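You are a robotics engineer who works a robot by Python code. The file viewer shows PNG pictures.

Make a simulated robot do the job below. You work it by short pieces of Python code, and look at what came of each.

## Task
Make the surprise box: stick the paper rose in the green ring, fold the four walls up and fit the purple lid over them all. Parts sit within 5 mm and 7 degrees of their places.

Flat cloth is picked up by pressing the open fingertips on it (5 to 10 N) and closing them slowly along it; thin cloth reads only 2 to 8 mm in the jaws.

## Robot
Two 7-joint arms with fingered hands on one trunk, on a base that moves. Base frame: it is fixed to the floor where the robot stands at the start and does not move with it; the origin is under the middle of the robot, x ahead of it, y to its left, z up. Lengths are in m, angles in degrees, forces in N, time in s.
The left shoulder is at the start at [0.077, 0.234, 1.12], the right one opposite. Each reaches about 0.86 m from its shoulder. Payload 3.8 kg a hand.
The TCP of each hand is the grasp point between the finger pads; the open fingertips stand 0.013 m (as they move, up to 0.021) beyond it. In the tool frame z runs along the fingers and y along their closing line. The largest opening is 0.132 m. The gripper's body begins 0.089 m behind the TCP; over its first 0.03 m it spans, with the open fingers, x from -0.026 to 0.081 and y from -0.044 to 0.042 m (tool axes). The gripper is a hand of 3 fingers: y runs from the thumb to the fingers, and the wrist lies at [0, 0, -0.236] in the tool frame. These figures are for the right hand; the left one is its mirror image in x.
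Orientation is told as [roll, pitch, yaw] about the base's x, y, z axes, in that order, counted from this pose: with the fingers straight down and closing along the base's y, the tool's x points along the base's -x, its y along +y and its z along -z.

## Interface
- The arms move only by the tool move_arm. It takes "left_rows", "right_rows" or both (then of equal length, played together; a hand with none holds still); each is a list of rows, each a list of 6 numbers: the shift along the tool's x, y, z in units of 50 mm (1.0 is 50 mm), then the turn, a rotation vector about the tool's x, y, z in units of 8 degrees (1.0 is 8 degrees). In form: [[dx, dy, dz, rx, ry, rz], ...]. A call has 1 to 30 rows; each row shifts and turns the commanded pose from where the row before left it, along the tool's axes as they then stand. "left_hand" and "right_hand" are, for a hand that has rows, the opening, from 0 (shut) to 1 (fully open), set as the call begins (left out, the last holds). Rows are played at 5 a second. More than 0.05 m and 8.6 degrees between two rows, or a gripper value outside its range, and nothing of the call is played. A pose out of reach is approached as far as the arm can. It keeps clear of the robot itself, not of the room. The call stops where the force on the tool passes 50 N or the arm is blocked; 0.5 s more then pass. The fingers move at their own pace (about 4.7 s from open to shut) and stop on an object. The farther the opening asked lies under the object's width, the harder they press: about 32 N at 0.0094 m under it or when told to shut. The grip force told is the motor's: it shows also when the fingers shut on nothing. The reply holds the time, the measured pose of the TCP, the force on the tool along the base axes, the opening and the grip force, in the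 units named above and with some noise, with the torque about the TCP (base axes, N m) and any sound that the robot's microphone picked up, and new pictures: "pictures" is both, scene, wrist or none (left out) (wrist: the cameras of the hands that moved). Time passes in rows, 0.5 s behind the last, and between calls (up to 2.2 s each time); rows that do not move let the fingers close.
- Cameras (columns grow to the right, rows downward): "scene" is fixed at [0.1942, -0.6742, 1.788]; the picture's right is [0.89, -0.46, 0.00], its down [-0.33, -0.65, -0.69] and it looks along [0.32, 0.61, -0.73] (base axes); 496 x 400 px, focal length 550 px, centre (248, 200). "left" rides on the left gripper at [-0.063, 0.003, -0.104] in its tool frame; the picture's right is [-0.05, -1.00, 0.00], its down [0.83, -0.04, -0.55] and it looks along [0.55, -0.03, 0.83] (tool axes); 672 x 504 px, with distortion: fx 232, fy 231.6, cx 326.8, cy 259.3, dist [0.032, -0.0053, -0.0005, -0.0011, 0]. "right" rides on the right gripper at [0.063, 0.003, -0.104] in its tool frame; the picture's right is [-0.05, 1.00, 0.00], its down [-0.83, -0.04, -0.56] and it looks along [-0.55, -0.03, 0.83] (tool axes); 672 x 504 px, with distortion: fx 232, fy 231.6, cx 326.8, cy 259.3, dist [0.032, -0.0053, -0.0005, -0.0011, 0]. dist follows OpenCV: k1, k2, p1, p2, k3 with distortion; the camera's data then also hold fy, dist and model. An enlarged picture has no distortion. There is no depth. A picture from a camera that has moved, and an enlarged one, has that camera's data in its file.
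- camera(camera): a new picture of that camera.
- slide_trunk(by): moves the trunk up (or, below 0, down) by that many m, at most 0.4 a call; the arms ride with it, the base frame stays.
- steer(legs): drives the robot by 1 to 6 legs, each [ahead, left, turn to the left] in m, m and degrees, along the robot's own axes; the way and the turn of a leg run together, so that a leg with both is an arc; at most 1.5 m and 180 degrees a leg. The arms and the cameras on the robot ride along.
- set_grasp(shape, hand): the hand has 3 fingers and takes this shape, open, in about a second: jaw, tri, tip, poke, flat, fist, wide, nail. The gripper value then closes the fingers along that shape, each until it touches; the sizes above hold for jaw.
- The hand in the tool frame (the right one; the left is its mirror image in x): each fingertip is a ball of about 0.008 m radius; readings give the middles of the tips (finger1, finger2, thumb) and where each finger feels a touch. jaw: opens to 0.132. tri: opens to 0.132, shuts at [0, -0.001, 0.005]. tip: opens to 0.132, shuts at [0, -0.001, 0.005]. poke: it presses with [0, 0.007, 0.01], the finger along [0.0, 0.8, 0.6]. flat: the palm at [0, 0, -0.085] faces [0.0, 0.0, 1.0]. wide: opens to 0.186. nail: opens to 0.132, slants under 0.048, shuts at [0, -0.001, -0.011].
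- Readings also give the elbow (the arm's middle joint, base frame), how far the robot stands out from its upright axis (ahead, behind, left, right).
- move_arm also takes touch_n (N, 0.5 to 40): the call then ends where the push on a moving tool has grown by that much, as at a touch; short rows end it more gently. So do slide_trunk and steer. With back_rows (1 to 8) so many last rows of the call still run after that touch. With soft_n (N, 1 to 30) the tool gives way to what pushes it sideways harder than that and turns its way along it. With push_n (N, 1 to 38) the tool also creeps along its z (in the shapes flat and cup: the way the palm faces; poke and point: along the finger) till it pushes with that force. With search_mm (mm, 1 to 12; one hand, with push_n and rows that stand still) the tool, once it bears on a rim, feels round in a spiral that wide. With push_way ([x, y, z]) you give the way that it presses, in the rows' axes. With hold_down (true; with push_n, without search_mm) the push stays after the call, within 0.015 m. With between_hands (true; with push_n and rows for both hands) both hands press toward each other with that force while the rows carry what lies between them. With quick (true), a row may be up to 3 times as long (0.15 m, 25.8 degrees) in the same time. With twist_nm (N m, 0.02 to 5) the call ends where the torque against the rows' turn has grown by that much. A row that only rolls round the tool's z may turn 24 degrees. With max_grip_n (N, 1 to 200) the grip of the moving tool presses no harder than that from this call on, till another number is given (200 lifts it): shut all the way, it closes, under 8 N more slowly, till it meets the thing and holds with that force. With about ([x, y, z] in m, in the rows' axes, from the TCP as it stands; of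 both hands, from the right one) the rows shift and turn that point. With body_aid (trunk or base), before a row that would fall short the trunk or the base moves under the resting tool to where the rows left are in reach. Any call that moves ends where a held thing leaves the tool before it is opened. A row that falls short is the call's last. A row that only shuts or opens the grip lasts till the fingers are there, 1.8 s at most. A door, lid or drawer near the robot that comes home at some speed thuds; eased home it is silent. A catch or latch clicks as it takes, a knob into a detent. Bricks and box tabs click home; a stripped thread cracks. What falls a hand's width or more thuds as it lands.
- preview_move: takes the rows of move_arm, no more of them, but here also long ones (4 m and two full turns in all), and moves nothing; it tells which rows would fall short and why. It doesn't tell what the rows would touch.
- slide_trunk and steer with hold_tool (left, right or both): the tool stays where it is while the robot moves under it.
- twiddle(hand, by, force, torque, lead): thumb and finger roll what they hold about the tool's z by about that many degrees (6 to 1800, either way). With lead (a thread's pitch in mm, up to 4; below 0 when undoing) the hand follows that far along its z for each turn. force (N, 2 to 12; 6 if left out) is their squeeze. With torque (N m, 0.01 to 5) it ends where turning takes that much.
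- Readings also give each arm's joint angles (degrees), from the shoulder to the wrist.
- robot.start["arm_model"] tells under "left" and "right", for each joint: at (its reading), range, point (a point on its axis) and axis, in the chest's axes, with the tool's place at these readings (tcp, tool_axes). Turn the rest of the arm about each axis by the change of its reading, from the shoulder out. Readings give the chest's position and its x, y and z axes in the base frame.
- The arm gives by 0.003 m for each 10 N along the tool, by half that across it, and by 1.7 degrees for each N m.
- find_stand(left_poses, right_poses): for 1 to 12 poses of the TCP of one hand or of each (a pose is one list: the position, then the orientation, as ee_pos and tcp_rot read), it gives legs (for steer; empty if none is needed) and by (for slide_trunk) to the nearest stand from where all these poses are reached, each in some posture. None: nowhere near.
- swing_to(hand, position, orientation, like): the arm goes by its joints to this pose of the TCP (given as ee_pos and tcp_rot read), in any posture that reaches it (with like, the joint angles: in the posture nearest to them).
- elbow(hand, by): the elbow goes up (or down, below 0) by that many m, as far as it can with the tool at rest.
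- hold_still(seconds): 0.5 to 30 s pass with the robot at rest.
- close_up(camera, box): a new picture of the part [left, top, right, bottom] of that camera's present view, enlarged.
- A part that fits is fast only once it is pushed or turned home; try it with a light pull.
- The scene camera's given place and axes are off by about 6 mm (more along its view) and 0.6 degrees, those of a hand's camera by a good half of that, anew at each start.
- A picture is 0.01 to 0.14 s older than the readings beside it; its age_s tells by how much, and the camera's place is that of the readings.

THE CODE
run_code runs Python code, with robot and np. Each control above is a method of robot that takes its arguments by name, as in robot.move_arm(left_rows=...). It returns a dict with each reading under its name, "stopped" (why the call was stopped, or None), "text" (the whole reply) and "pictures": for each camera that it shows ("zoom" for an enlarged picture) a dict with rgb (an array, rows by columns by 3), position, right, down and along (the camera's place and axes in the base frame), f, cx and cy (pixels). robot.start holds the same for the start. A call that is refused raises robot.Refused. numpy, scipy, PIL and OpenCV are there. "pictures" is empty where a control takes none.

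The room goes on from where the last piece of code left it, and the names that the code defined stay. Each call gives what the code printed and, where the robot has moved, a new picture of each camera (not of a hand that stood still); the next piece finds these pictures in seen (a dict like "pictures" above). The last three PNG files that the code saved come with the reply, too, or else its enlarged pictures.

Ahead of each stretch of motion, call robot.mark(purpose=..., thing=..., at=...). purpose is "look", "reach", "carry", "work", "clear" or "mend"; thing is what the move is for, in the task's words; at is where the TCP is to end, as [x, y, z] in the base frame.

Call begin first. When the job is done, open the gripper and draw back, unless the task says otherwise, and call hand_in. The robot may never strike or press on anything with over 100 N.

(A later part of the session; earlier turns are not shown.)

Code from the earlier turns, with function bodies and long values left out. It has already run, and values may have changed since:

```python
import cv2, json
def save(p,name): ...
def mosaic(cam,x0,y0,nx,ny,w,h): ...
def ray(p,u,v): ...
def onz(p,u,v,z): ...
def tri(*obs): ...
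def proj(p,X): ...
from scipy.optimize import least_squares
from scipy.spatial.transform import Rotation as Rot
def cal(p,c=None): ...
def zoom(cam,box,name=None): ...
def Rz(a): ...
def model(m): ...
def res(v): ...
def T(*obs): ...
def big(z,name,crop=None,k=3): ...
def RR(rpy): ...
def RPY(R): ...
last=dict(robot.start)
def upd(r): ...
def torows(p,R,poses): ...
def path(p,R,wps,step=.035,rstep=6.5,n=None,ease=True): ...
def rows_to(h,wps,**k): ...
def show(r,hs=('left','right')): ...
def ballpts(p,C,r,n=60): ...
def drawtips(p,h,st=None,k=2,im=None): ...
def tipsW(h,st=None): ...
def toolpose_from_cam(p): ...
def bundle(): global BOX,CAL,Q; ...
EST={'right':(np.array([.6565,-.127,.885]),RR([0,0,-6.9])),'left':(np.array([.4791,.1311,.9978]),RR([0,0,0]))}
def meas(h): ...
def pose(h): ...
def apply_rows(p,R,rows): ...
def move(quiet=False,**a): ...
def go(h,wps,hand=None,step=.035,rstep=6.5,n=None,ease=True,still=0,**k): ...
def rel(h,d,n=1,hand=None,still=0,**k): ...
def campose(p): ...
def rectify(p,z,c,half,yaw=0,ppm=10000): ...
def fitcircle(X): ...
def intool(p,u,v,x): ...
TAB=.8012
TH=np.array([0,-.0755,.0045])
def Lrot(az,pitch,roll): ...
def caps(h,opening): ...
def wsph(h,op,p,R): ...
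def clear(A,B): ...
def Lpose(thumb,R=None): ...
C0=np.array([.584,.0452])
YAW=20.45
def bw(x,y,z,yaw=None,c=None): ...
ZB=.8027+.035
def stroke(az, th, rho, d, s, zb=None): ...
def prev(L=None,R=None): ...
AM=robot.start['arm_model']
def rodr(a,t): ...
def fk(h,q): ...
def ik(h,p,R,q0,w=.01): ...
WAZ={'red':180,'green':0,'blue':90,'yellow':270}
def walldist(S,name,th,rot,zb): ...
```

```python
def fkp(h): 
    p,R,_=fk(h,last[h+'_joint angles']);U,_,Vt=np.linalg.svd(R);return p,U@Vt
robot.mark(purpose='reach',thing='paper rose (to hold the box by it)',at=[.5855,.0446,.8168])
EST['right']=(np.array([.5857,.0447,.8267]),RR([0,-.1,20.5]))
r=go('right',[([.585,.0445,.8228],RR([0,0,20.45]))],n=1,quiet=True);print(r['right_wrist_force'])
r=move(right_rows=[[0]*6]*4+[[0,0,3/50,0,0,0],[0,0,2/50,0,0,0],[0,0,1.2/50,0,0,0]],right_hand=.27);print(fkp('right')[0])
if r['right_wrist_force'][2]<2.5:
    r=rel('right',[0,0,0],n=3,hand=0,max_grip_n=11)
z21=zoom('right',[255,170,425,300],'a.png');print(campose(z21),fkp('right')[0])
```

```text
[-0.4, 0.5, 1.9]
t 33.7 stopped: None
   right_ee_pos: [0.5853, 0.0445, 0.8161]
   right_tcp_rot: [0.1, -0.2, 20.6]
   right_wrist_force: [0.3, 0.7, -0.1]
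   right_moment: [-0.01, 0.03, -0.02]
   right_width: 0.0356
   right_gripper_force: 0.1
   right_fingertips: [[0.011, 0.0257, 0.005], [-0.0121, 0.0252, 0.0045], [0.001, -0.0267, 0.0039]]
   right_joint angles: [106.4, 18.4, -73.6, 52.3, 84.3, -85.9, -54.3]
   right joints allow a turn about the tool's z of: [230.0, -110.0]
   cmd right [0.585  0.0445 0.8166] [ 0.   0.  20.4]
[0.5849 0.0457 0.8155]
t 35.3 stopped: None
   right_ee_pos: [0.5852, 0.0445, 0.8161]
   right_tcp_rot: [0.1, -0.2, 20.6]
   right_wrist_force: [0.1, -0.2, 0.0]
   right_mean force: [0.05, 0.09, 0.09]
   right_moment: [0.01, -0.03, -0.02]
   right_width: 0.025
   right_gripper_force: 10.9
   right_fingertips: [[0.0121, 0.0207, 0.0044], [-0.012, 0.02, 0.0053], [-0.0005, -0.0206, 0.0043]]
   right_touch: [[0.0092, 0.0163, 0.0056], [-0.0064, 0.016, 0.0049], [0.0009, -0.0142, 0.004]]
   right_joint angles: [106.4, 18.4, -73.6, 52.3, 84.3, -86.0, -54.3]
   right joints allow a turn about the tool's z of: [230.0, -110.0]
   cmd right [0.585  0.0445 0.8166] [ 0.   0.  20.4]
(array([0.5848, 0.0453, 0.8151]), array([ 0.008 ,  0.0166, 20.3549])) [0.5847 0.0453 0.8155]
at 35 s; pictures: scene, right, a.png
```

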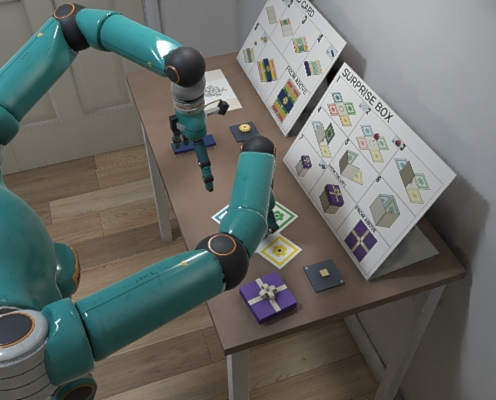

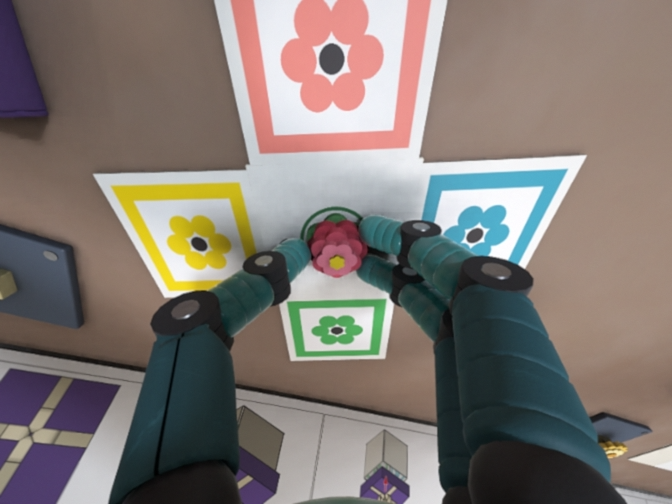

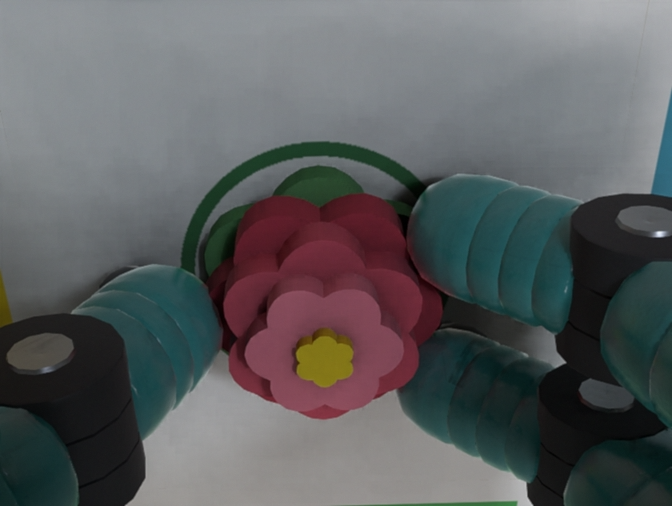

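```python
p21=dict(seen['right'],cam='right')
ob={'rc':(331.5,59),'yc':(199,244),'bc':(476,234.5),'gc':(337,330)}
Wp={k:onz(cal(p21),u+.5,v+.5,.8025) for k,(u,v) in ob.items()}
cc=np.mean(list(Wp.values()),0);d1=Wp['gc']-Wp['rc'];d2=Wp['bc']-Wp['yc']
print(cc,np.degrees(np.arctan2(d1[1],d1[0])),np.degrees(np.arctan2(d2[1],d2[0]))-90,np.linalg.norm(d1),np.linalg.norm(d2))
C0=cc[:2].copy();YAW=(np.degrees(np.arctan2(d1[1],d1[0]))+np.degrees(np.arctan2(d2[1],d2[0]))-90)/2
RP=np.array([.5848,.0453,.8155]);RYAW=20.45
EST['right']=(RP.copy(),RR([0,0,RYAW]));EST['left']=(fkp('left')[0],RR([0,0,0]));print(EST['left'][0])
LIFT=.037;ZB=.8025+LIFT
def Rpose(rot,lift=None):
    lift=LIFT if lift is None else lift
    c=np.r_[C0,RP[2]];return (c+Rz(rot)@(RP-c)+[0,0,lift],RR([0,0,RYAW+rot]))
RL=Lrot(-35,28,10);dth=RL@np.array([0,-.29,.957]);dh=np.r_[dth[:2]/np.linalg.norm(dth[:2]),0]
t0=stroke(150,-8,.064,.0115,-.015);pre=Lpose(t0-dh*.035)
PL=path(*pose('left'),[(np.array([.46,.155,.90]),Lrot(-20,55,5)),pre])
PR=path(*pose('right'),[Rpose(0,.012),Rpose(-30)],n=len(PL)-4);PR+= [PR[-1]]*4
print(len(PL),[round(float(clear(wsph('left','open',*a),wsph('right','rose',*b))),3) for a,b in zip(PL,PR)])
print([round(float(min(walldist(wsph('left','open',*a),w,0,RPY(b[1])[2]-RYAW,b[0][2]-.013).min() for w in WAZ)),3) for a,b in zip(PL,PR)])
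print(prev(PL,PR))
```

```text
[0.5831 0.046  0.8025] 19.55922626562007 19.6321816506199 0.14993239987255771 0.15090587134893843
[0.4792 0.131  0.9979]
16 [0.042, 0.044, 0.042, 0.043, 0.047, 0.054, 0.063, 0.074, 0.085, 0.094, 0.099, 0.101, 0.103, 0.106, 0.107, 0.104]
[0.167, 0.154, 0.14, 0.125, 0.109, 0.095, 0.081, 0.069, 0.059, 0.051, 0.042, 0.034, 0.025, 0.019, 0.017, 0.017]
['every row is in reach']
at 35 s; pictures: scene
```

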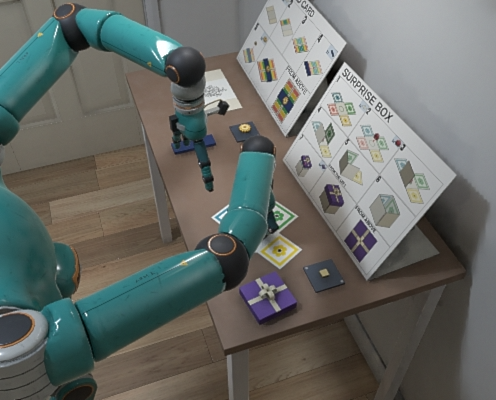

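```python
def both(L=None,R=None,**k):
    a={}
    if L is not None and R is not None:
        n=max(len(L),len(R));L=L+[L[-1]]*(n-len(L));R=R+[R[-1]]*(n-len(R))
    if L is not None: a['left_rows']=torows(*pose('left'),L)
    if R is not None: a['right_rows']=torows(*pose('right'),R)
    r=move(**a,**k)
    for h in ('left','right'):
        if h+'_rows' in a: print('   fk',h,fkp(h)[0],RPY(fkp(h)[1]).round(1))
    return r
robot.mark(purpose='reach',thing='red wall',at=[float(x) for x in pre[0]])
r=both(PL,PR)
zoom('scene',[150,170,330,320],'a.png');
```

```text
t 39.1 stopped: None
   left_ee_pos: [0.5088, 0.1686, 0.834]
   left_tcp_rot: [18.2, -60.3, -55.7]
   left_wrist_force: [-0.3, -0.7, 0.2]
   left_moment: [0.04, -0.01, 0.0]
   left_width: 0.132
   left_gripper_force: 0.1
   left_fingertips: [[-0.0125, 0.0742, 0.0048], [0.0124, 0.0746, 0.0048], [-0.0001, -0.0757, 0.0046]]
   left_joint angles: [38.2, 73.5, -38.4, 129.6, -163.5, 31.9, -47.3]
   right_ee_pos: [0.5836, 0.0455, 0.8536]
   right_tcp_rot: [0.0, 0.0, -9.6]
   right_wrist_force: [0.1, 0.0, 0.1]
   right_moment: [0.03, 0.03, 0.0]
   right_width: 0.025
   right_gripper_force: 10.7
   right_fingertips: [[0.0121, 0.0207, 0.0044], [-0.012, 0.02, 0.0053], [-0.0005, -0.0206, 0.0043]]
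   right_touch: [[0.0091, 0.0151, 0.005], [-0.0067, 0.0161, 0.0052], [0.0006, -0.014, 0.0032]]
   right_joint angles: [109.2, 20.1, -71.9, 54.5, 85.7, -89.5, -23.2]
   left joints allow a turn about the tool's z of: [120.0, -280.0]
   right joints allow a turn about the tool's z of: [190.0, -140.0]
   cmd left [0.5093 0.1672 0.8329] [ 18.1 -60.4 -55.6]
   cmd right [0.5842 0.0445 0.8525] [ 0.   0.  -9.6]
   fk left [0.509  0.1683 0.833 ] [ 18.2 -60.4 -55.6]
   fk right [0.5832 0.0449 0.8533] [-0.   0.  -9.6]
at 39 s; pictures: scene, right, left, a.png
```

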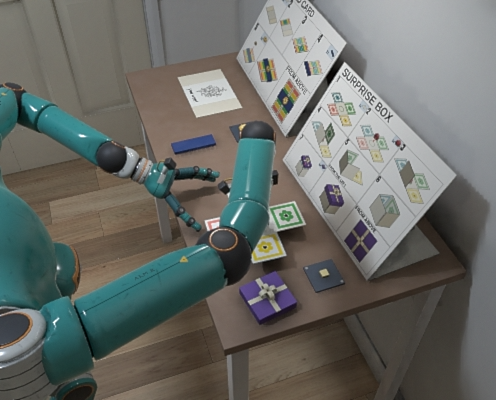

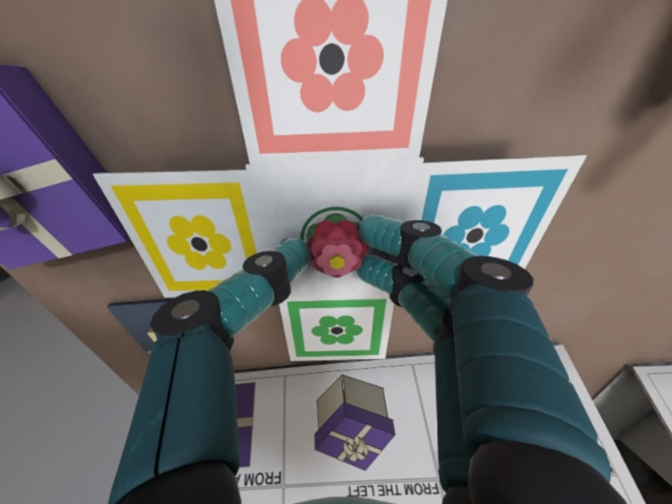

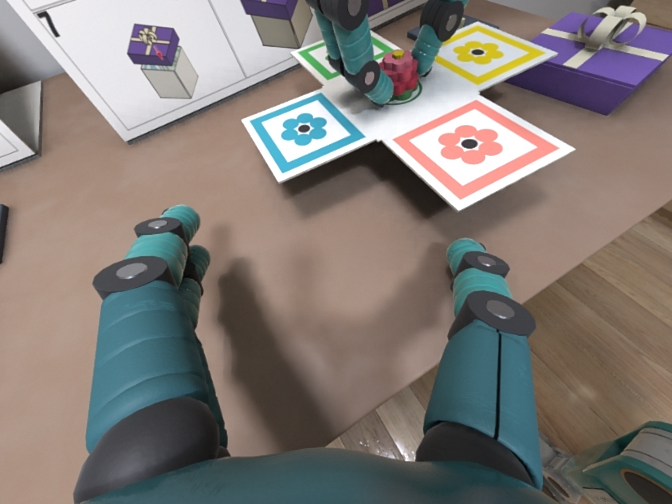

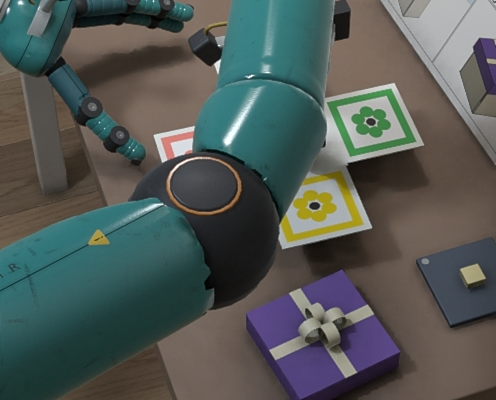

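```python
def wallpoly(name,th,rot,zb=None,c=None,yaw=None):
    zb=ZB if zb is None else zb;c=C0 if c is None else c;yaw=YAW if yaw is None else yaw
    t=np.radians(th);Rw=Rz(yaw+rot+WAZ[name])
    return np.array([np.r_[c,zb]+Rw@[.0403+rho*np.cos(t),s,rho*np.sin(t)] for rho,s in [(0,-.038),(.0696,-.038),(.0696,.038),(0,.038)]])
def overlay(p,ang,rot,name,k=2,**kw):
    im=cv2.resize(p['rgb'],None,fx=k,fy=k,interpolation=cv2.INTER_CUBIC).copy()
    for w,t in ang.items():
        q=proj(cal(p),wallpoly(w,t,rot,**kw)).T*k
        cv2.polylines(im,[np.round(q-.5).astype(np.int32)],True,(255,0,255),1)
    save(im,name)
pL=dict(seen['left'],cam='left')
print(proj(cal(pL),wallpoly('red',0,-30)).T)
robot.mark(purpose='work',thing='red wall',at=[float(x) for x in Lpose(stroke(150,95,.052,.0103,-.015))[0]])
def rho(t): return .064-.012*max(t,0)/90
L=[Lpose(t0-dh*.022),Lpose(t0-dh*.008),Lpose(t0+[0,0,.003])]+[Lpose(stroke(150,t,rho(t),.0103,-.015)) for t in (-2,4,10,17,24,31)]
r=both(L)
print(proj(cal(dict(robot.camera(camera='left')['pictures']['left'],cam='left')),wallpoly('red',33,-30)).T)
```

```text
[[379.5865 138.5496]
 [456.5191 208.4333]
 [571.2056 147.8993]
 [474.4037  94.0205]]
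t 41.4 stopped: None
   left_ee_pos: [0.535, 0.1371, 0.8752]
   left_tcp_rot: [18.1, -60.5, -55.6]
   left_wrist_force: [-0.3, 0.4, 0.6]
   left_moment: [0.01, -0.01, 0.02]
   left_width: 0.132
   left_gripper_force: 0.0
   left_fingertips: [[-0.0125, 0.0742, 0.0048], [0.0124, 0.0746, 0.0048], [-0.0001, -0.0757, 0.0046]]
   left_joint angles: [43.8, 65.6, -32.4, 129.0, -150.5, 42.5, -59.4]
   left joints allow a turn about the tool's z of: [130.0, -250.0]
   cmd left [0.5349 0.1379 0.8752] [ 18.1 -60.4 -55.6]
   fk left [0.5355 0.1384 0.874 ] [ 18.  -60.4 -55.4]
[[370.3691 222.8334]
 [443.2858 258.698 ]
 [569.1463 189.5666]
 [455.7095 179.3172]]
at 41 s; pictures: scene, left
```

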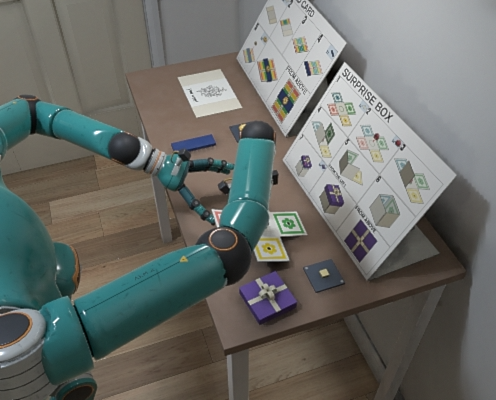

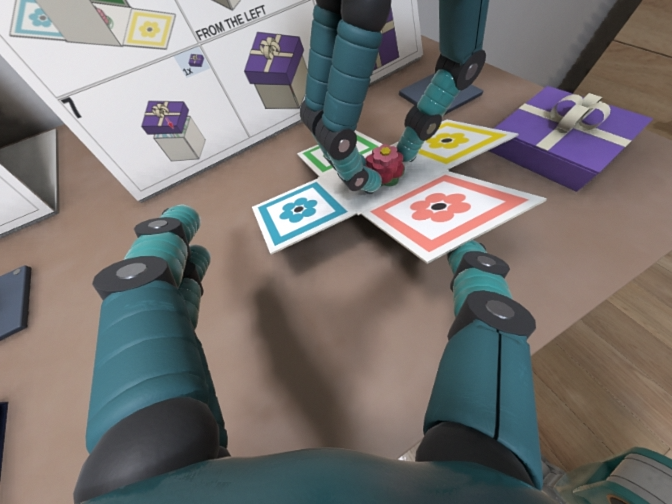

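```python
def cam(c,name=None):
    p=dict(robot.camera(camera=c)['pictures'][c],cam=c)
    if name: save(p,name)
    return p
p22=cam('right','a.png')
z22=zoom('left',[240,90,560,290],'b.png')
z23=zoom('left',[330,120,440,210],'c.png')
print({k:v for k,v in last.items() if k.startswith('right')})
```

```text
{'right_ee_pos': [0.5836, 0.0456, 0.8537], 'right_tcp_rot': [0.0, 0.0, -9.6], 'right_wrist_force': [-0.6, 1.1, 0.2], 'right_moment': [-0.03, 0.02, -0.02], 'right_width': 0.025, 'right_gripper_force': 11.6, 'right_shape': 'jaw', 'right_fingertips': [[0.0121, 0.0207, 0.0044], [-0.012, 0.02, 0.0053], [-0.0005, -0.0206, 0.0043]], 'right_joint angles': [109.1, 20.0, -71.9, 54.4, 85.6, -89.4, -23.3], 'right_elbow': [0.3976, -0.1896, 1.0919], "right joints allow a turn about the tool's z of": [190.0, -140.0], 'right_mean force': [0.05, 0.09, 0.09], 'right_touch': [[0.0089, 0.0161, 0.005], [-0.0068, 0.0161, 0.0049], [0.0012, -0.0142, 0.0044]]}
at 41 s; pictures: a.png, b.png, c.png
```

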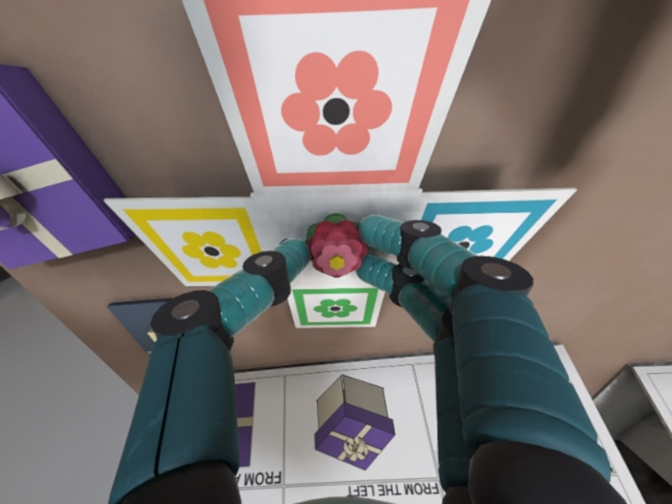

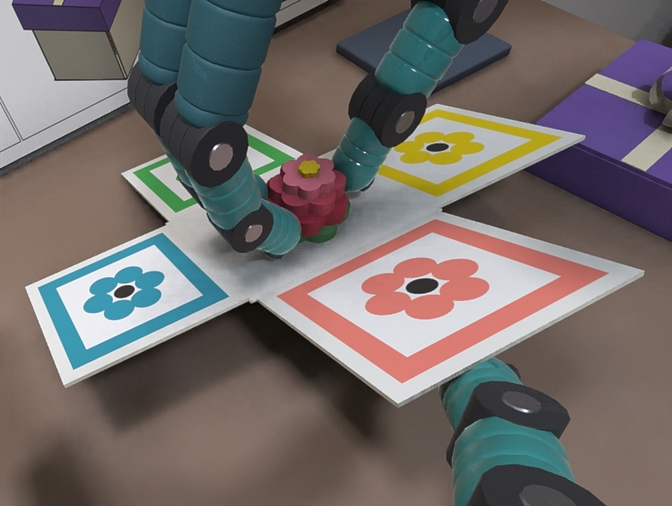

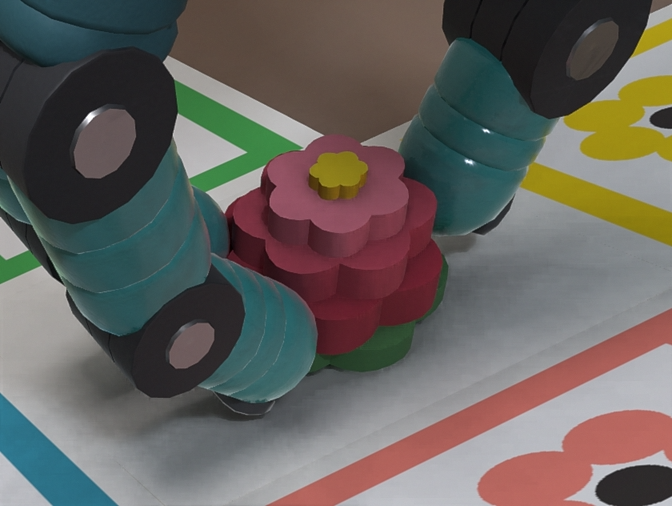

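```python
A_,W_,L_=.0403,.038,.0696
def boxpt(v,name):
    # v: x,y,z,roll,pitch,yaw, red,green,blue,yellow ; name=(wall,rho,s) or (x,y)
    R=Rot.from_euler('xyz',v[3:6],degrees=True).as_matrix()
    if isinstance(name[0],str):
        t=np.radians(v[6+list(WAZ).index(name[0])]);dd=name[3] if len(name)>3 else 0
        loc=Rz(WAZ[name[0]])@[A_+name[1]*np.cos(t)+dd*np.sin(t),name[2],name[1]*np.sin(t)-dd*np.cos(t)]
    else: loc=np.array([*name,0])[:3]
    return np.array(v[:3])+R@loc
def fitbox(obs,v0,sig):
    v0=np.array(v0,float);sig=np.array(sig,float)
    ob=[(cal(p),n,np.array([u+.5,w+.5])) for p,n,u,w in obs]
    def f(v): return np.r_[np.ravel([(proj(p,boxpt(v,n))-u)/max(.7,p['f']*.0003/np.linalg.norm(p['position']-v0[:3])) for p,n,u in ob]),(v-v0)/sig]
    s=least_squares(f,v0,x_scale=[.001]*3+[1]*7,loss='soft_l1',f_scale=2)
    print('fit',s.x.round(4),'\n res',s.fun[:-10].round(1));return s.x
obs=[(p22,('red',L_/2,0),336,111),(p22,('yellow',L_/2,0),211.5,251),(p22,('green',L_/2,0),335,308.5),(p22,('yellow',L_,-W_),104,199),(p22,('blue',L_,W_),577,189),(p22,('green',L_,-W_),296,328),(p22,('green',L_,W_),376,327),
(z22,('red',L_/2,0),422,286),(z22,('blue',L_/2,0),125.5,291),(z22,('yellow',L_/2,0),438,147),(z22,('red',L_,-W_),397,402),(z22,('red',L_,W_),644,270),(z22,('blue',L_,W_),64,383),(z22,('blue',L_,-W_),25,286),(z22,('yellow',L_,-W_),585,136),(z22,('green',L_,W_),121,173)]
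V=fitbox(obs,[.583,.046,.838,0,18,-10,0,0,0,0],[.05]*3+[30]*7)
print('green tip',boxpt(V,('green',L_,0)),'red tip',boxpt(V,('red',L_,0)),'rose bottom',np.r_[C0,ZB+.0008],'thumb',tipsW('left')[2])
```

```text
fit [  0.5911   0.0458   0.8296  -0.4167  18.0897 -11.1458   4.9894   6.0342   1.6749  -0.6203] 
 res [-0.8 -8.   1.4 -6.7 -0.4 -4.4  3.3 -5.5 -5.5 -6.4 -0.9 -2.2 -2.3 -3.3 -0.8 -1.  -2.4 -0.3 -1.6 -1.2  0.8  1.2 -0.3 -1.2 -1.2 -1.3  0.4 -0.4  0.1 -3.6 -2.
 -6.4]
green tip [0.6955 0.0253 0.8026] red tip [0.4907 0.0657 0.8694] rose bottom [0.5831 0.046  0.8403] thumb [0.4906 0.0772 0.8616]
at 41 s; pictures: none, as the robot has not moved
```

```python
V1=fitbox(obs[:7]+[(p22,(-A_,-A_),250,193),(p22,(-A_,A_),421,189)],V,[.05]*3+[30]*7)
V2=fitbox(obs[7:]+[(z22,(-A_,A_),251,299),(z22,(-A_,-A_),440,208),(z22,(A_,A_),163,225)],V,[.05]*3+[30]*7)
print(campose(p22),fkp('right')[0]);print(campose(z22),fkp('left')[0])
obs0=[(pL,('red',L_/2,0),469.5,143.5),(pL,('blue',L_/2,0),304,128.5),(pL,('yellow',L_/2,0),477,51.5),(pL,('red',L_,-W_),459,210),(pL,('red',L_,W_),575,149),(pL,('blue',L_,W_),279,181),(pL,('blue',L_,-W_),242,119),(pL,('yellow',L_,-W_),557,53),(pL,('green',L_,W_),291,52)]
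V0=fitbox(obs0,[.583,.046,.84,0,0,-10.4,0,0,0,0],[.05]*3+[30]*3+[.5]*4)
```

```text
fit [  0.5926   0.0457   0.8327   0.1768  17.1341 -11.0805   6.9686   3.0326   0.9213   0.0651] 
 res [-0.4  0.  -0.  -0.4  0.   0.4  0.5  0.7  0.1 -0.1 -0.7  0.  -1.8 -0.1 -0.1  0.   1.1 -0.5]
fit [  0.5909   0.0459   0.8294  -0.0143  18.0054 -11.1899   5.4064   3.7758   0.9664  -0.3261] 
 res [-0.8 -0.3 -2.3  0.2 -1.5  1.   0.8 -0.  -0.4 -0.  -0.7 -0.   0.7  0.3 -0.2 -0.5  0.3 -0.1 -0.2  1.8  3.1 -0.4  3.6 -2.3]
(array([0.5833, 0.0462, 0.8538]), array([-0.0236,  0.0114, -9.6709])) [0.5833 0.0453 0.8534]
(array([0.5346, 0.1372, 0.8729]), array([ 18.0922, -60.2791, -55.5842])) [0.5355 0.1384 0.874 ]
fit [  0.5811   0.0454   0.8404  -0.0773  -0.3835 -10.6861  -0.1318  -0.1341   0.2962   0.0238] 
 res [-0.2 -0.2  0.3 -0.6  0.6  0.7 -0.1 -0.4 -0.2 -0.1  0.3  0.5 -0.4  0.4  0.5  0.1 -0.8 -0.1]
at 41 s; pictures: none, as the robot has not moved
```

```python
g=boxpt(V,('green',L_,0));th=EST['left'][0]+RL@TH
u=Rz(-11.1)@np.array([-1.,0,0]);rad=(th-g)@u;hh=th[2]+.009-g[2];Rr=np.hypot(rad,hh)
L=[]
for f in (.1,.28,.5,.72,.9,1):
    z=th[2]+(TAB+.0125-th[2])*f;h2=z+.009-g[2]
    L.append(Lpose(np.r_[(th+u*(np.sqrt(Rr**2-h2**2)-rad-.001*f))[:2],z]))
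robot.mark(purpose='mend',thing='surprise box (card)',at=[float(x) for x in L[-1][0]])
r=both(L)
p24=cam('right','a.png');z24=zoom('left',[230,60,630,280],'b.png')
```

```text
t 43.1 stopped: None
   left_ee_pos: [0.5265, 0.1393, 0.8268]
   left_tcp_rot: [18.0, -60.6, -55.5]
   left_wrist_force: [-0.2, -0.4, 1.2]
   left_moment: [0.01, 0.02, 0.0]
   left_width: 0.132
   left_gripper_force: 0.2
   left_fingertips: [[-0.0125, 0.0742, 0.0048], [0.0124, 0.0746, 0.0048], [-0.0001, -0.0757, 0.0046]]
   left_joint angles: [36.5, 60.0, -31.5, 126.0, -155.6, 39.2, -64.0]
   left joints allow a turn about the tool's z of: [120.0, -220.0]
   cmd left [0.5263 0.1396 0.8274] [ 18.1 -60.4 -55.6]
   fk left [0.5259 0.1403 0.8265] [ 18.1 -60.4 -55.5]
at 43 s; pictures: scene, left, a.png, b.png
```

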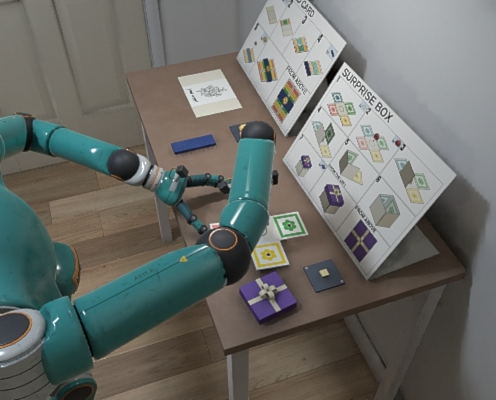

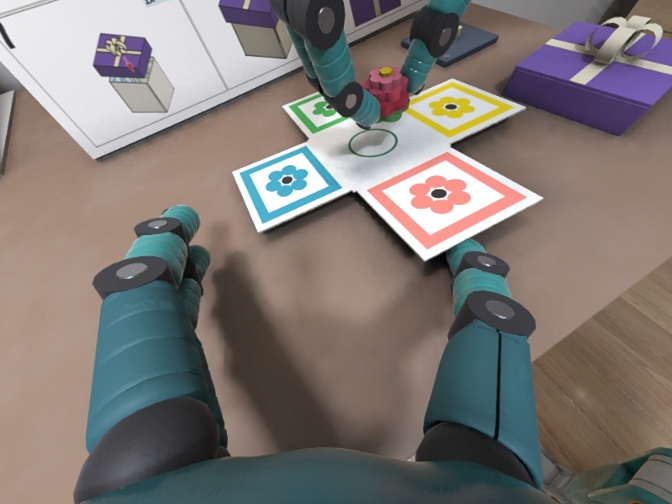

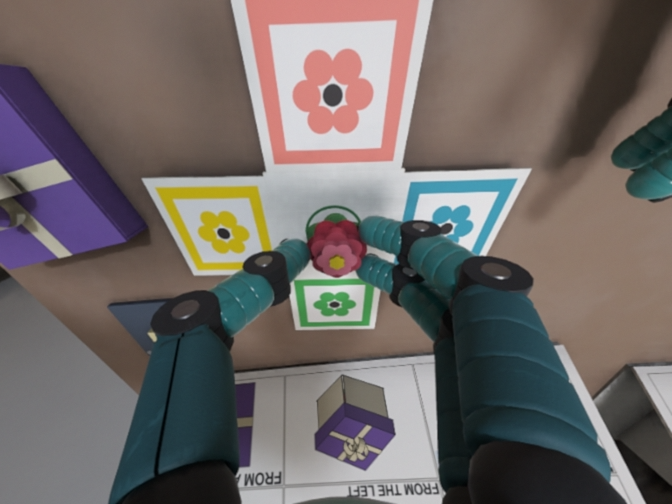

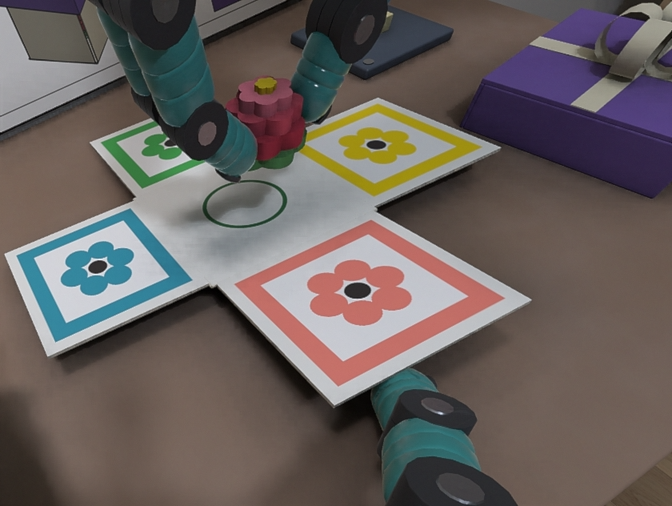

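```python
obs=[(p24,('red',L_/2,0),332.5,95),(p24,('yellow',L_/2,0),223.5,233),(p24,('green',L_/2,0),334,304),(p24,('yellow',L_,-W_),141,178),(p24,('blue',L_,W_),532,168),(p24,('green',L_,-W_),295,330),(p24,('green',L_,W_),374,329),(p24,(-A_,-A_),263,172),(p24,(-A_,A_),406,168),(p24,('yellow',L_,W_),194,275)]
V1=fitbox(obs,[.587,.046,.806,0,3,-11,7,3,0,0],[.05]*3+[30]*5+[.5]*2)
obs2=[(z24,('red',L_/2,0),357,290),(z24,('blue',L_/2,0),98,267),(z24,('yellow',L_/2,0),376,144.5),(z24,('red',L_,-W_),334,404),(z24,('red',L_,W_),531,298),(z24,('blue',L_,W_),48,355),(z24,('blue',L_,-W_),5,253),(z24,('yellow',L_,-W_),501,148),(z24,('green',L_,W_),90,142),(z24,('yellow',L_,W_),378,98)]
V2=fitbox(obs2,V1,[.05]*3+[30]*5+[.5]*2)
print('green tip',boxpt(V1,('green',L_,0)),'red tip',boxpt(V1,('red',L_,0)),boxpt(V2,('red',L_,0)),'thumb',fkp('left')[0]+RL@TH)
print('rose top',onz(cal(p24),338,264,ZB+.0008+.0213),campose(p24),fkp('right')[0])
zoom('left',[340,50,440,130],'a.png');
```

```text
fit [  0.5915   0.0456   0.8115   0.1472   5.9414 -11.21     4.3389   3.1983   0.042    0.1342] 
 res [ 0.9 -0.1 -0.  -0.   0.6  0.6 -0.  -0.1  0.  -0.2  0.4 -0.1  0.2 -0.2 -0.6  0.  -1.   0.5 -0.2 -0.5]
fit [  0.591    0.0457   0.8086   0.0587   5.6427 -11.3138   2.5447   2.279    0.4744  -0.1826] 
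 res [-0.1  0.1 -0.6 -0.8  0.1  0.6  0.  -1.   0.4  1.   0.   0.5  0.2  0.4 -0.5 -0.5  0.3 -0.1 -0.  -0.3]
green tip [0.699  0.0243 0.8039] red tip [0.485  0.0667 0.828 ] [0.4841 0.0671 0.8225] thumb [0.4815 0.0806 0.8128]
rose top [0.584  0.0477 0.8616] (array([0.5833, 0.0461, 0.8536]), array([-0.0168,  0.0246, -9.6843])) [0.5824 0.0452 0.8529]
at 43 s; pictures: a.png
```

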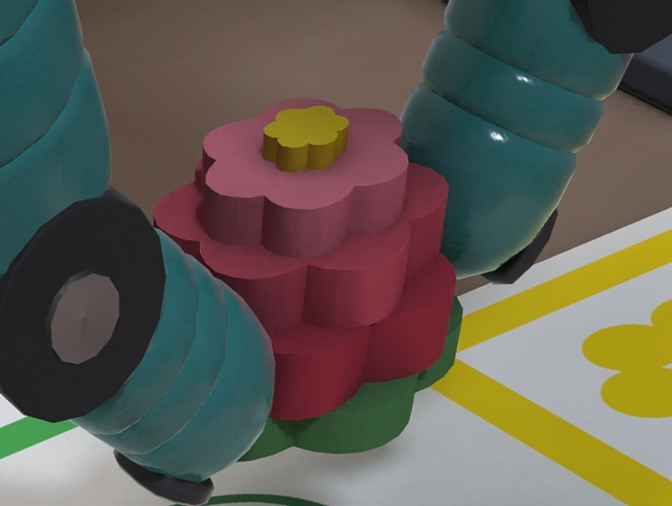

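```python
EST['right']=(np.array([.5831,.0456,.8533]),RR([0,0,-9.6]))
tgt=np.array([.5831+.007,.0456-.0018])
robot.mark(purpose='mend',thing='paper rose',at=[*map(float,tgt),.8155])
r=both(R=path(*pose('right'),[([*tgt,.833],RR([0,0,-10.4])),([*tgt,.8175],None)],n=8))
p25=cam('right');z25=zoom('right',[255,170,425,300],'a.png');z26=zoom('left',[230,60,630,280],'b.png')
```

```text
t 45.0 stopped: None
   right_ee_pos: [0.5921, 0.0416, 0.8185]
   right_tcp_rot: [0.0, 0.0, -10.6]
   right_wrist_force: [0.2, -0.9, 0.8]
   right_moment: [0.01, 0.03, 0.02]
   right_width: 0.025
   right_gripper_force: 11.3
   right_fingertips: [[0.0121, 0.0207, 0.0044], [-0.012, 0.02, 0.0053], [-0.0005, -0.0206, 0.0043]]
   right_touch: [[0.0089, 0.0167, 0.005], [-0.0066, 0.0155, 0.0044], [0.001, -0.0139, 0.0035]]
   right_joint angles: [106.4, 17.6, -72.7, 49.8, 83.7, -86.5, -25.2]
   right joints allow a turn about the tool's z of: [200.0, -140.0]
   cmd right [0.5901 0.0438 0.8175] [  0.    0.  -10.4]
   fk right [0.59   0.0435 0.8178] [ -0.1  -0.  -10.5]
at 45 s; pictures: scene, right, a.png, b.png
```

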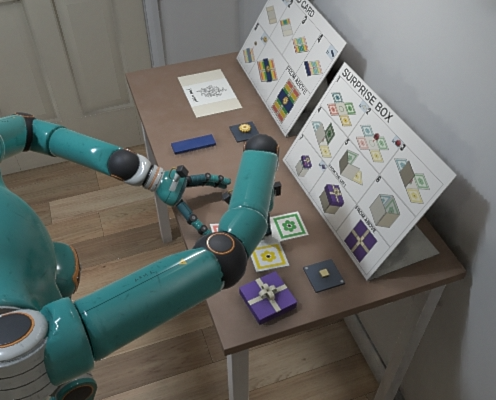

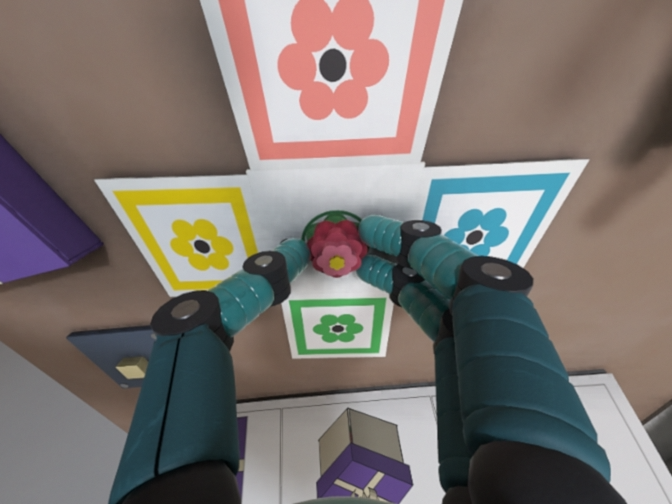

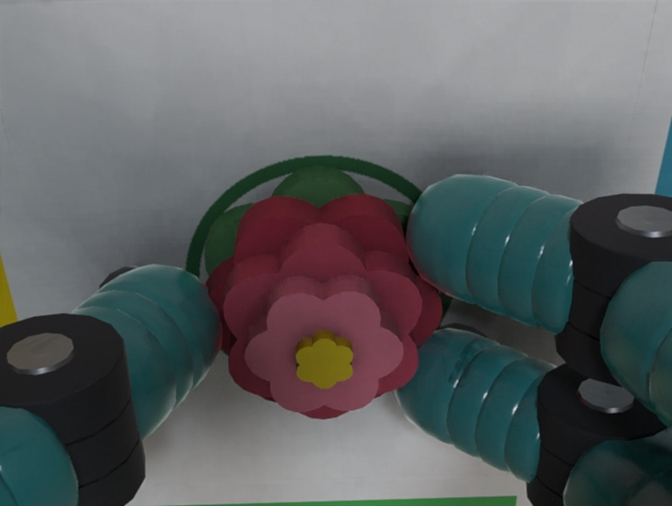

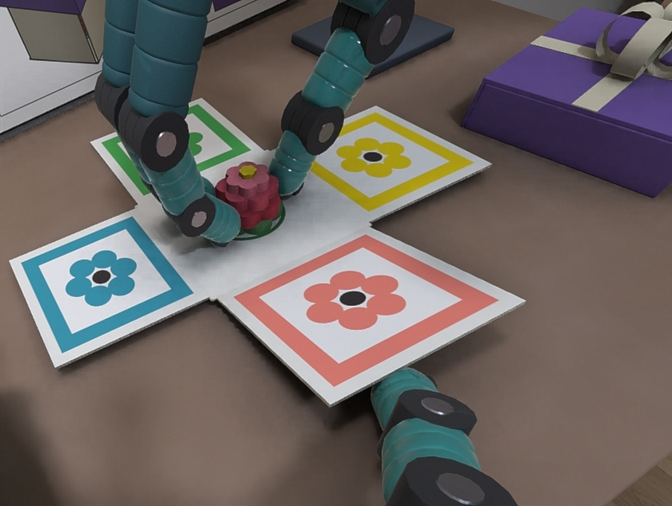

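```python
r=move(right_rows=[[0,0,2/50,0,0,0],[0,0,1.5/50,0,0,0]]+[[0]*6]*16,push_n=18,max_grip_n=14)
print(fkp('right')[0])
z27=zoom('right',[255,170,425,300],'a.png');z28=zoom('left',[325,100,425,180],'b.png')
```

```text
t 48.8 stopped: None
   right_ee_pos: [0.591, 0.0439, 0.8156]
   right_tcp_rot: [0.1, -0.3, -10.4]
   right_wrist_force: [-3.9, -2.2, 18.5]
   right_mean force: [-1.88, -1.6, 17.74]
   right_moment: [-0.03, 0.04, 0.04]
   right_width: 0.0269
   right_gripper_force: 14.2
   right_fingertips: [[0.0115, 0.0201, 0.0035], [-0.0119, 0.0192, 0.0047], [0.0008, -0.0203, 0.0033]]
   right_touch: [[0.0089, 0.0156, 0.0056], [-0.0086, 0.0169, 0.0101], [0.0024, -0.0176, 0.0073]]
   right_joint angles: [106.0, 17.1, -72.5, 49.1, 83.2, -86.1, -25.6]
   right joints allow a turn about the tool's z of: [200.0, -140.0]
   cmd right [0.591  0.0439 0.8156] [  0.1  -0.3 -10.4]
[0.5907 0.0437 0.8147]
at 49 s; pictures: scene, right, a.png, b.png
```

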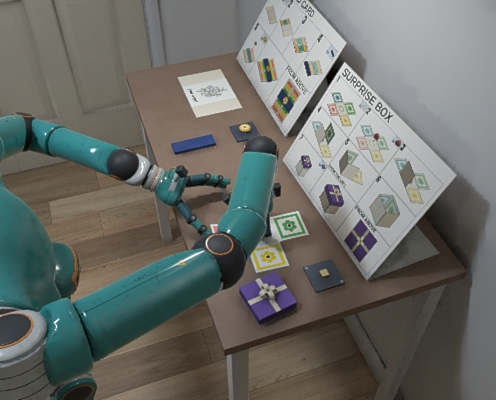

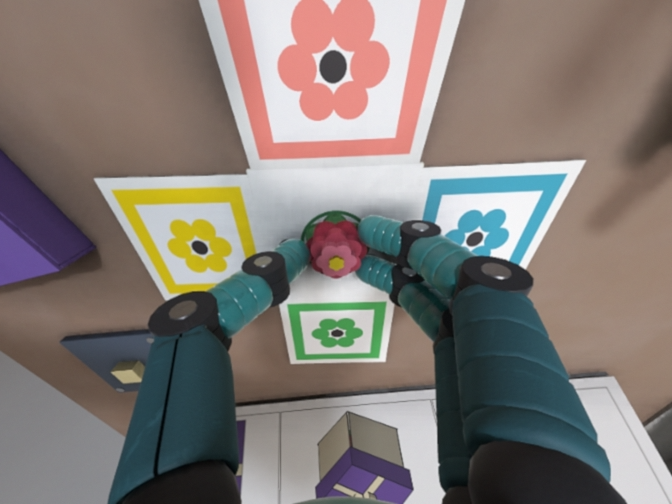

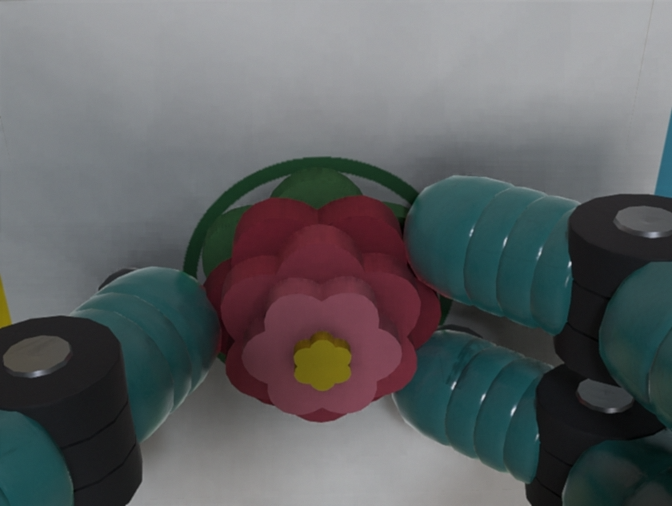

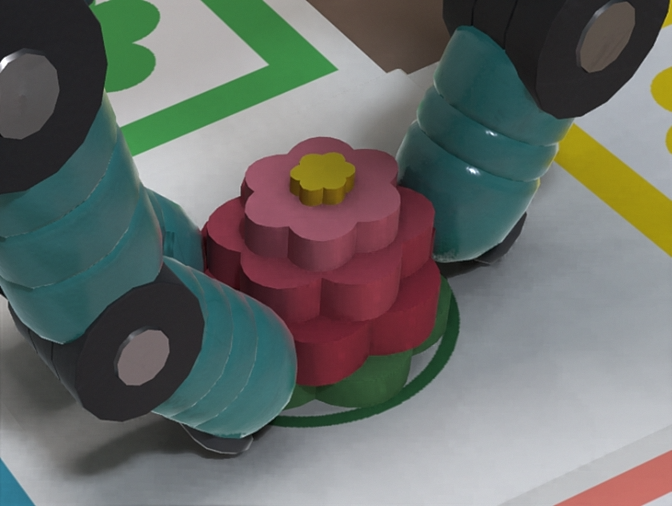

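```python
p27=dict(seen['right'],cam='right')
obs=[(p27,('red',L_/2,0),333,66.5),(p27,('yellow',L_/2,0),199.5,247.5),(p27,('blue',L_/2,0),476,239),(p27,('green',L_/2,0),337,333),(p27,('yellow',L_,-W_),94,178),(p27,('blue',L_,W_),585,160),(p27,('green',L_,-W_),290,364),(p27,('green',L_,W_),386,362)]
V1=fitbox(obs,[.591,.046,.803,0,0,-11,15,0,0,0],[.05]*3+[.3,.3,30,30]+[.1]*3)
C0=V1[:2].copy();ROT=-30;YAW=V1[5]-ROT;ZB=.8028
th=EST['left'][0]+RL@TH;loc=Rz(YAW+150).T@(th-np.r_[C0,ZB]);print('thumb r,s,h',loc)
s_=loc[1]
L=[Lpose(stroke(150,t,rh,.0105,s_)) for t,rh in [(20,.068),(25,.064),(32,.060),(40,.058),(48,.057),(55,.056),(60,.055)]]
print([(q[0]-p[0]).round(4) for p,q in zip([pose('left')]+L,L)])
robot.mark(purpose='work',thing='red wall',at=[float(x) for x in L[-1][0]])
r=move(left_rows=torows(*pose('left'),L)+[[0]*6]*3,right_rows=[[0,0,-2.5/50,0,0,0]]*2+[[0]*6]*8,max_grip_n=10)
```

```text
fit [  0.5927   0.0457   0.8025   0.0216  -0.5584 -11.5661  16.7828   0.0238  -0.0117  -0.0068] 
 res [ 0.5 -0.1 -0.   0.3 -1.3  0.2  0.1  1.1 -0.   0.3  0.6 -0.5  0.7 -0.7 -1.5 -0.6]
thumb r,s,h [ 0.1155 -0.0113  0.0109]
[array([ 0.0075, -0.0015,  0.0025]), array([ 0.0049, -0.001 ,  0.0041]), array([ 0.0059, -0.0012,  0.0054]), array([ 0.0052, -0.0011,  0.0063]), array([ 0.0051, -0.001 ,  0.0061]), array([ 0.0051, -0.001 ,  0.0045]), array([ 0.004 , -0.0008,  0.0025])]
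t 51.8 stopped: None
   left_ee_pos: [0.5644, 0.1325, 0.8578]
   left_tcp_rot: [18.3, -60.5, -55.7]
   left_wrist_force: [-1.2, 0.3, 0.6]
   left_mean force: [-0.41, 0.12, 0.04]
   left_moment: [-0.04, -0.01, 0.02]
   left_width: 0.1315
   left_gripper_force: 0.0
   left_fingertips: [[-0.0125, 0.0742, 0.0048], [0.0124, 0.0746, 0.0048], [0.0003, -0.0761, 0.0037]]
   left_touch: [-, -, [-0.0061, -0.0721, 0.0077]]
   left_joint angles: [45.5, 60.2, -32.7, 121.9, -148.5, 41.2, -65.8]
   right_ee_pos: [0.5911, 0.0439, 0.8157]
   right_tcp_rot: [0.0, -0.2, -10.4]
   right_wrist_force: [-1.6, -1.2, 9.9]
   right_mean force: [-2.14, -0.82, 9.9]
   right_moment: [-0.09, 0.01, -0.02]
   right_width: 0.0262
   right_gripper_force: 10.0
   right_fingertips: [[0.0117, 0.0214, 0.0041], [-0.0119, 0.0192, 0.0047], [0.0005, -0.0211, 0.0042]]
   right_touch: [[0.0092, 0.0155, 0.0043], [-0.0083, 0.0164, 0.007], [0.0006, -0.0176, 0.0073]]
   right_joint angles: [106.1, 17.1, -72.5, 49.0, 83.2, -86.3, -25.6]
   left joints allow a turn about the tool's z of: [130.0, -240.0]
   right joints allow a turn about the tool's z of: [200.0, -140.0]
   cmd left [0.5641 0.1319 0.8589] [ 18.1 -60.4 -55.6]
   cmd right [0.591  0.0439 0.8206] [  0.1  -0.3 -10.4]
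at 52 s; pictures: scene, left
```

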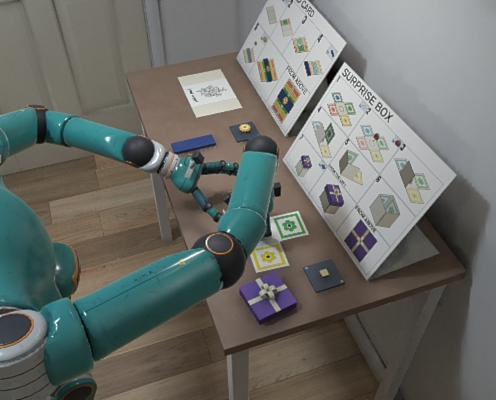

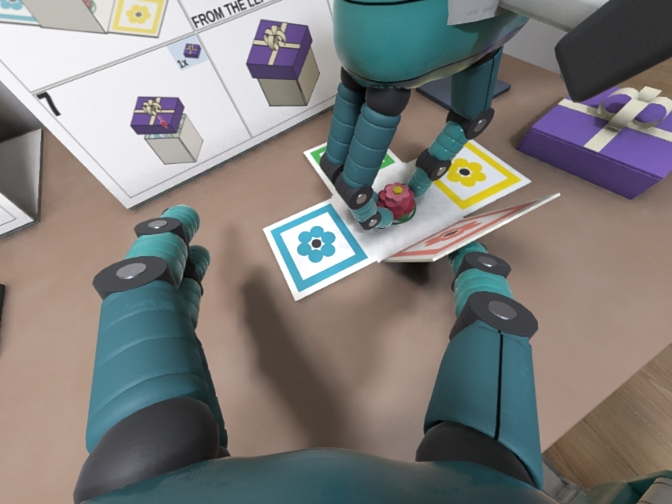

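```python
p28=cam('right','b.png');z29=zoom('left',[330,130,570,310],'c.png')
L=[Lpose(stroke(150,t,.055,.0105,s_)) for t in (54,45,40)]
robot.mark(purpose='clear',thing='red wall',at=[float(x) for x in L[-1][0]])
r=move(left_rows=torows(*pose('left'),L),right_rows=[[0,0,-1.5/50,0,0,0]]*3)
p30=cam('right','a.png')
```

```text
t 53.5 stopped: None
   left_ee_pos: [0.5519, 0.1333, 0.8435]
   left_tcp_rot: [18.2, -60.4, -55.6]
   left_wrist_force: [0.1, 1.2, 0.1]
   left_moment: [-0.01, 0.01, 0.01]
   left_width: 0.1306
   left_gripper_force: 0.0
   left_fingertips: [[-0.0125, 0.0742, 0.0048], [0.0124, 0.0746, 0.0048], [0.0005, -0.0751, 0.0044]]
   left_joint angles: [42.2, 59.6, -32.4, 122.9, -151.3, 40.4, -65.4]
   right_ee_pos: [0.5913, 0.0438, 0.8161]
   right_tcp_rot: [0.0, -0.2, -10.5]
   right_wrist_force: [0.3, 1.4, 1.5]
   right_moment: [-0.03, -0.02, 0.01]
   right_width: 0.0257
   right_gripper_force: 9.8
   right_fingertips: [[0.0121, 0.0208, 0.0047], [-0.0119, 0.0192, 0.0047], [0.0004, -0.0205, 0.0035]]
   right_touch: [[0.0095, 0.0159, 0.0053], [-0.0082, 0.0154, 0.0066], [0.001, -0.0148, 0.0049]]
   right_joint angles: [106.1, 17.2, -72.4, 49.3, 83.2, -86.4, -25.4]
   left joints allow a turn about the tool's z of: [130.0, -230.0]
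   right joints allow a turn about the tool's z of: [200.0, -140.0]
   cmd left [0.5521 0.1343 0.8438] [ 18.1 -60.4 -55.6]
   cmd right [0.5909 0.0439 0.8251] [  0.1  -0.3 -10.4]
at 54 s; pictures: scene, left, b.png, c.png, a.png
```

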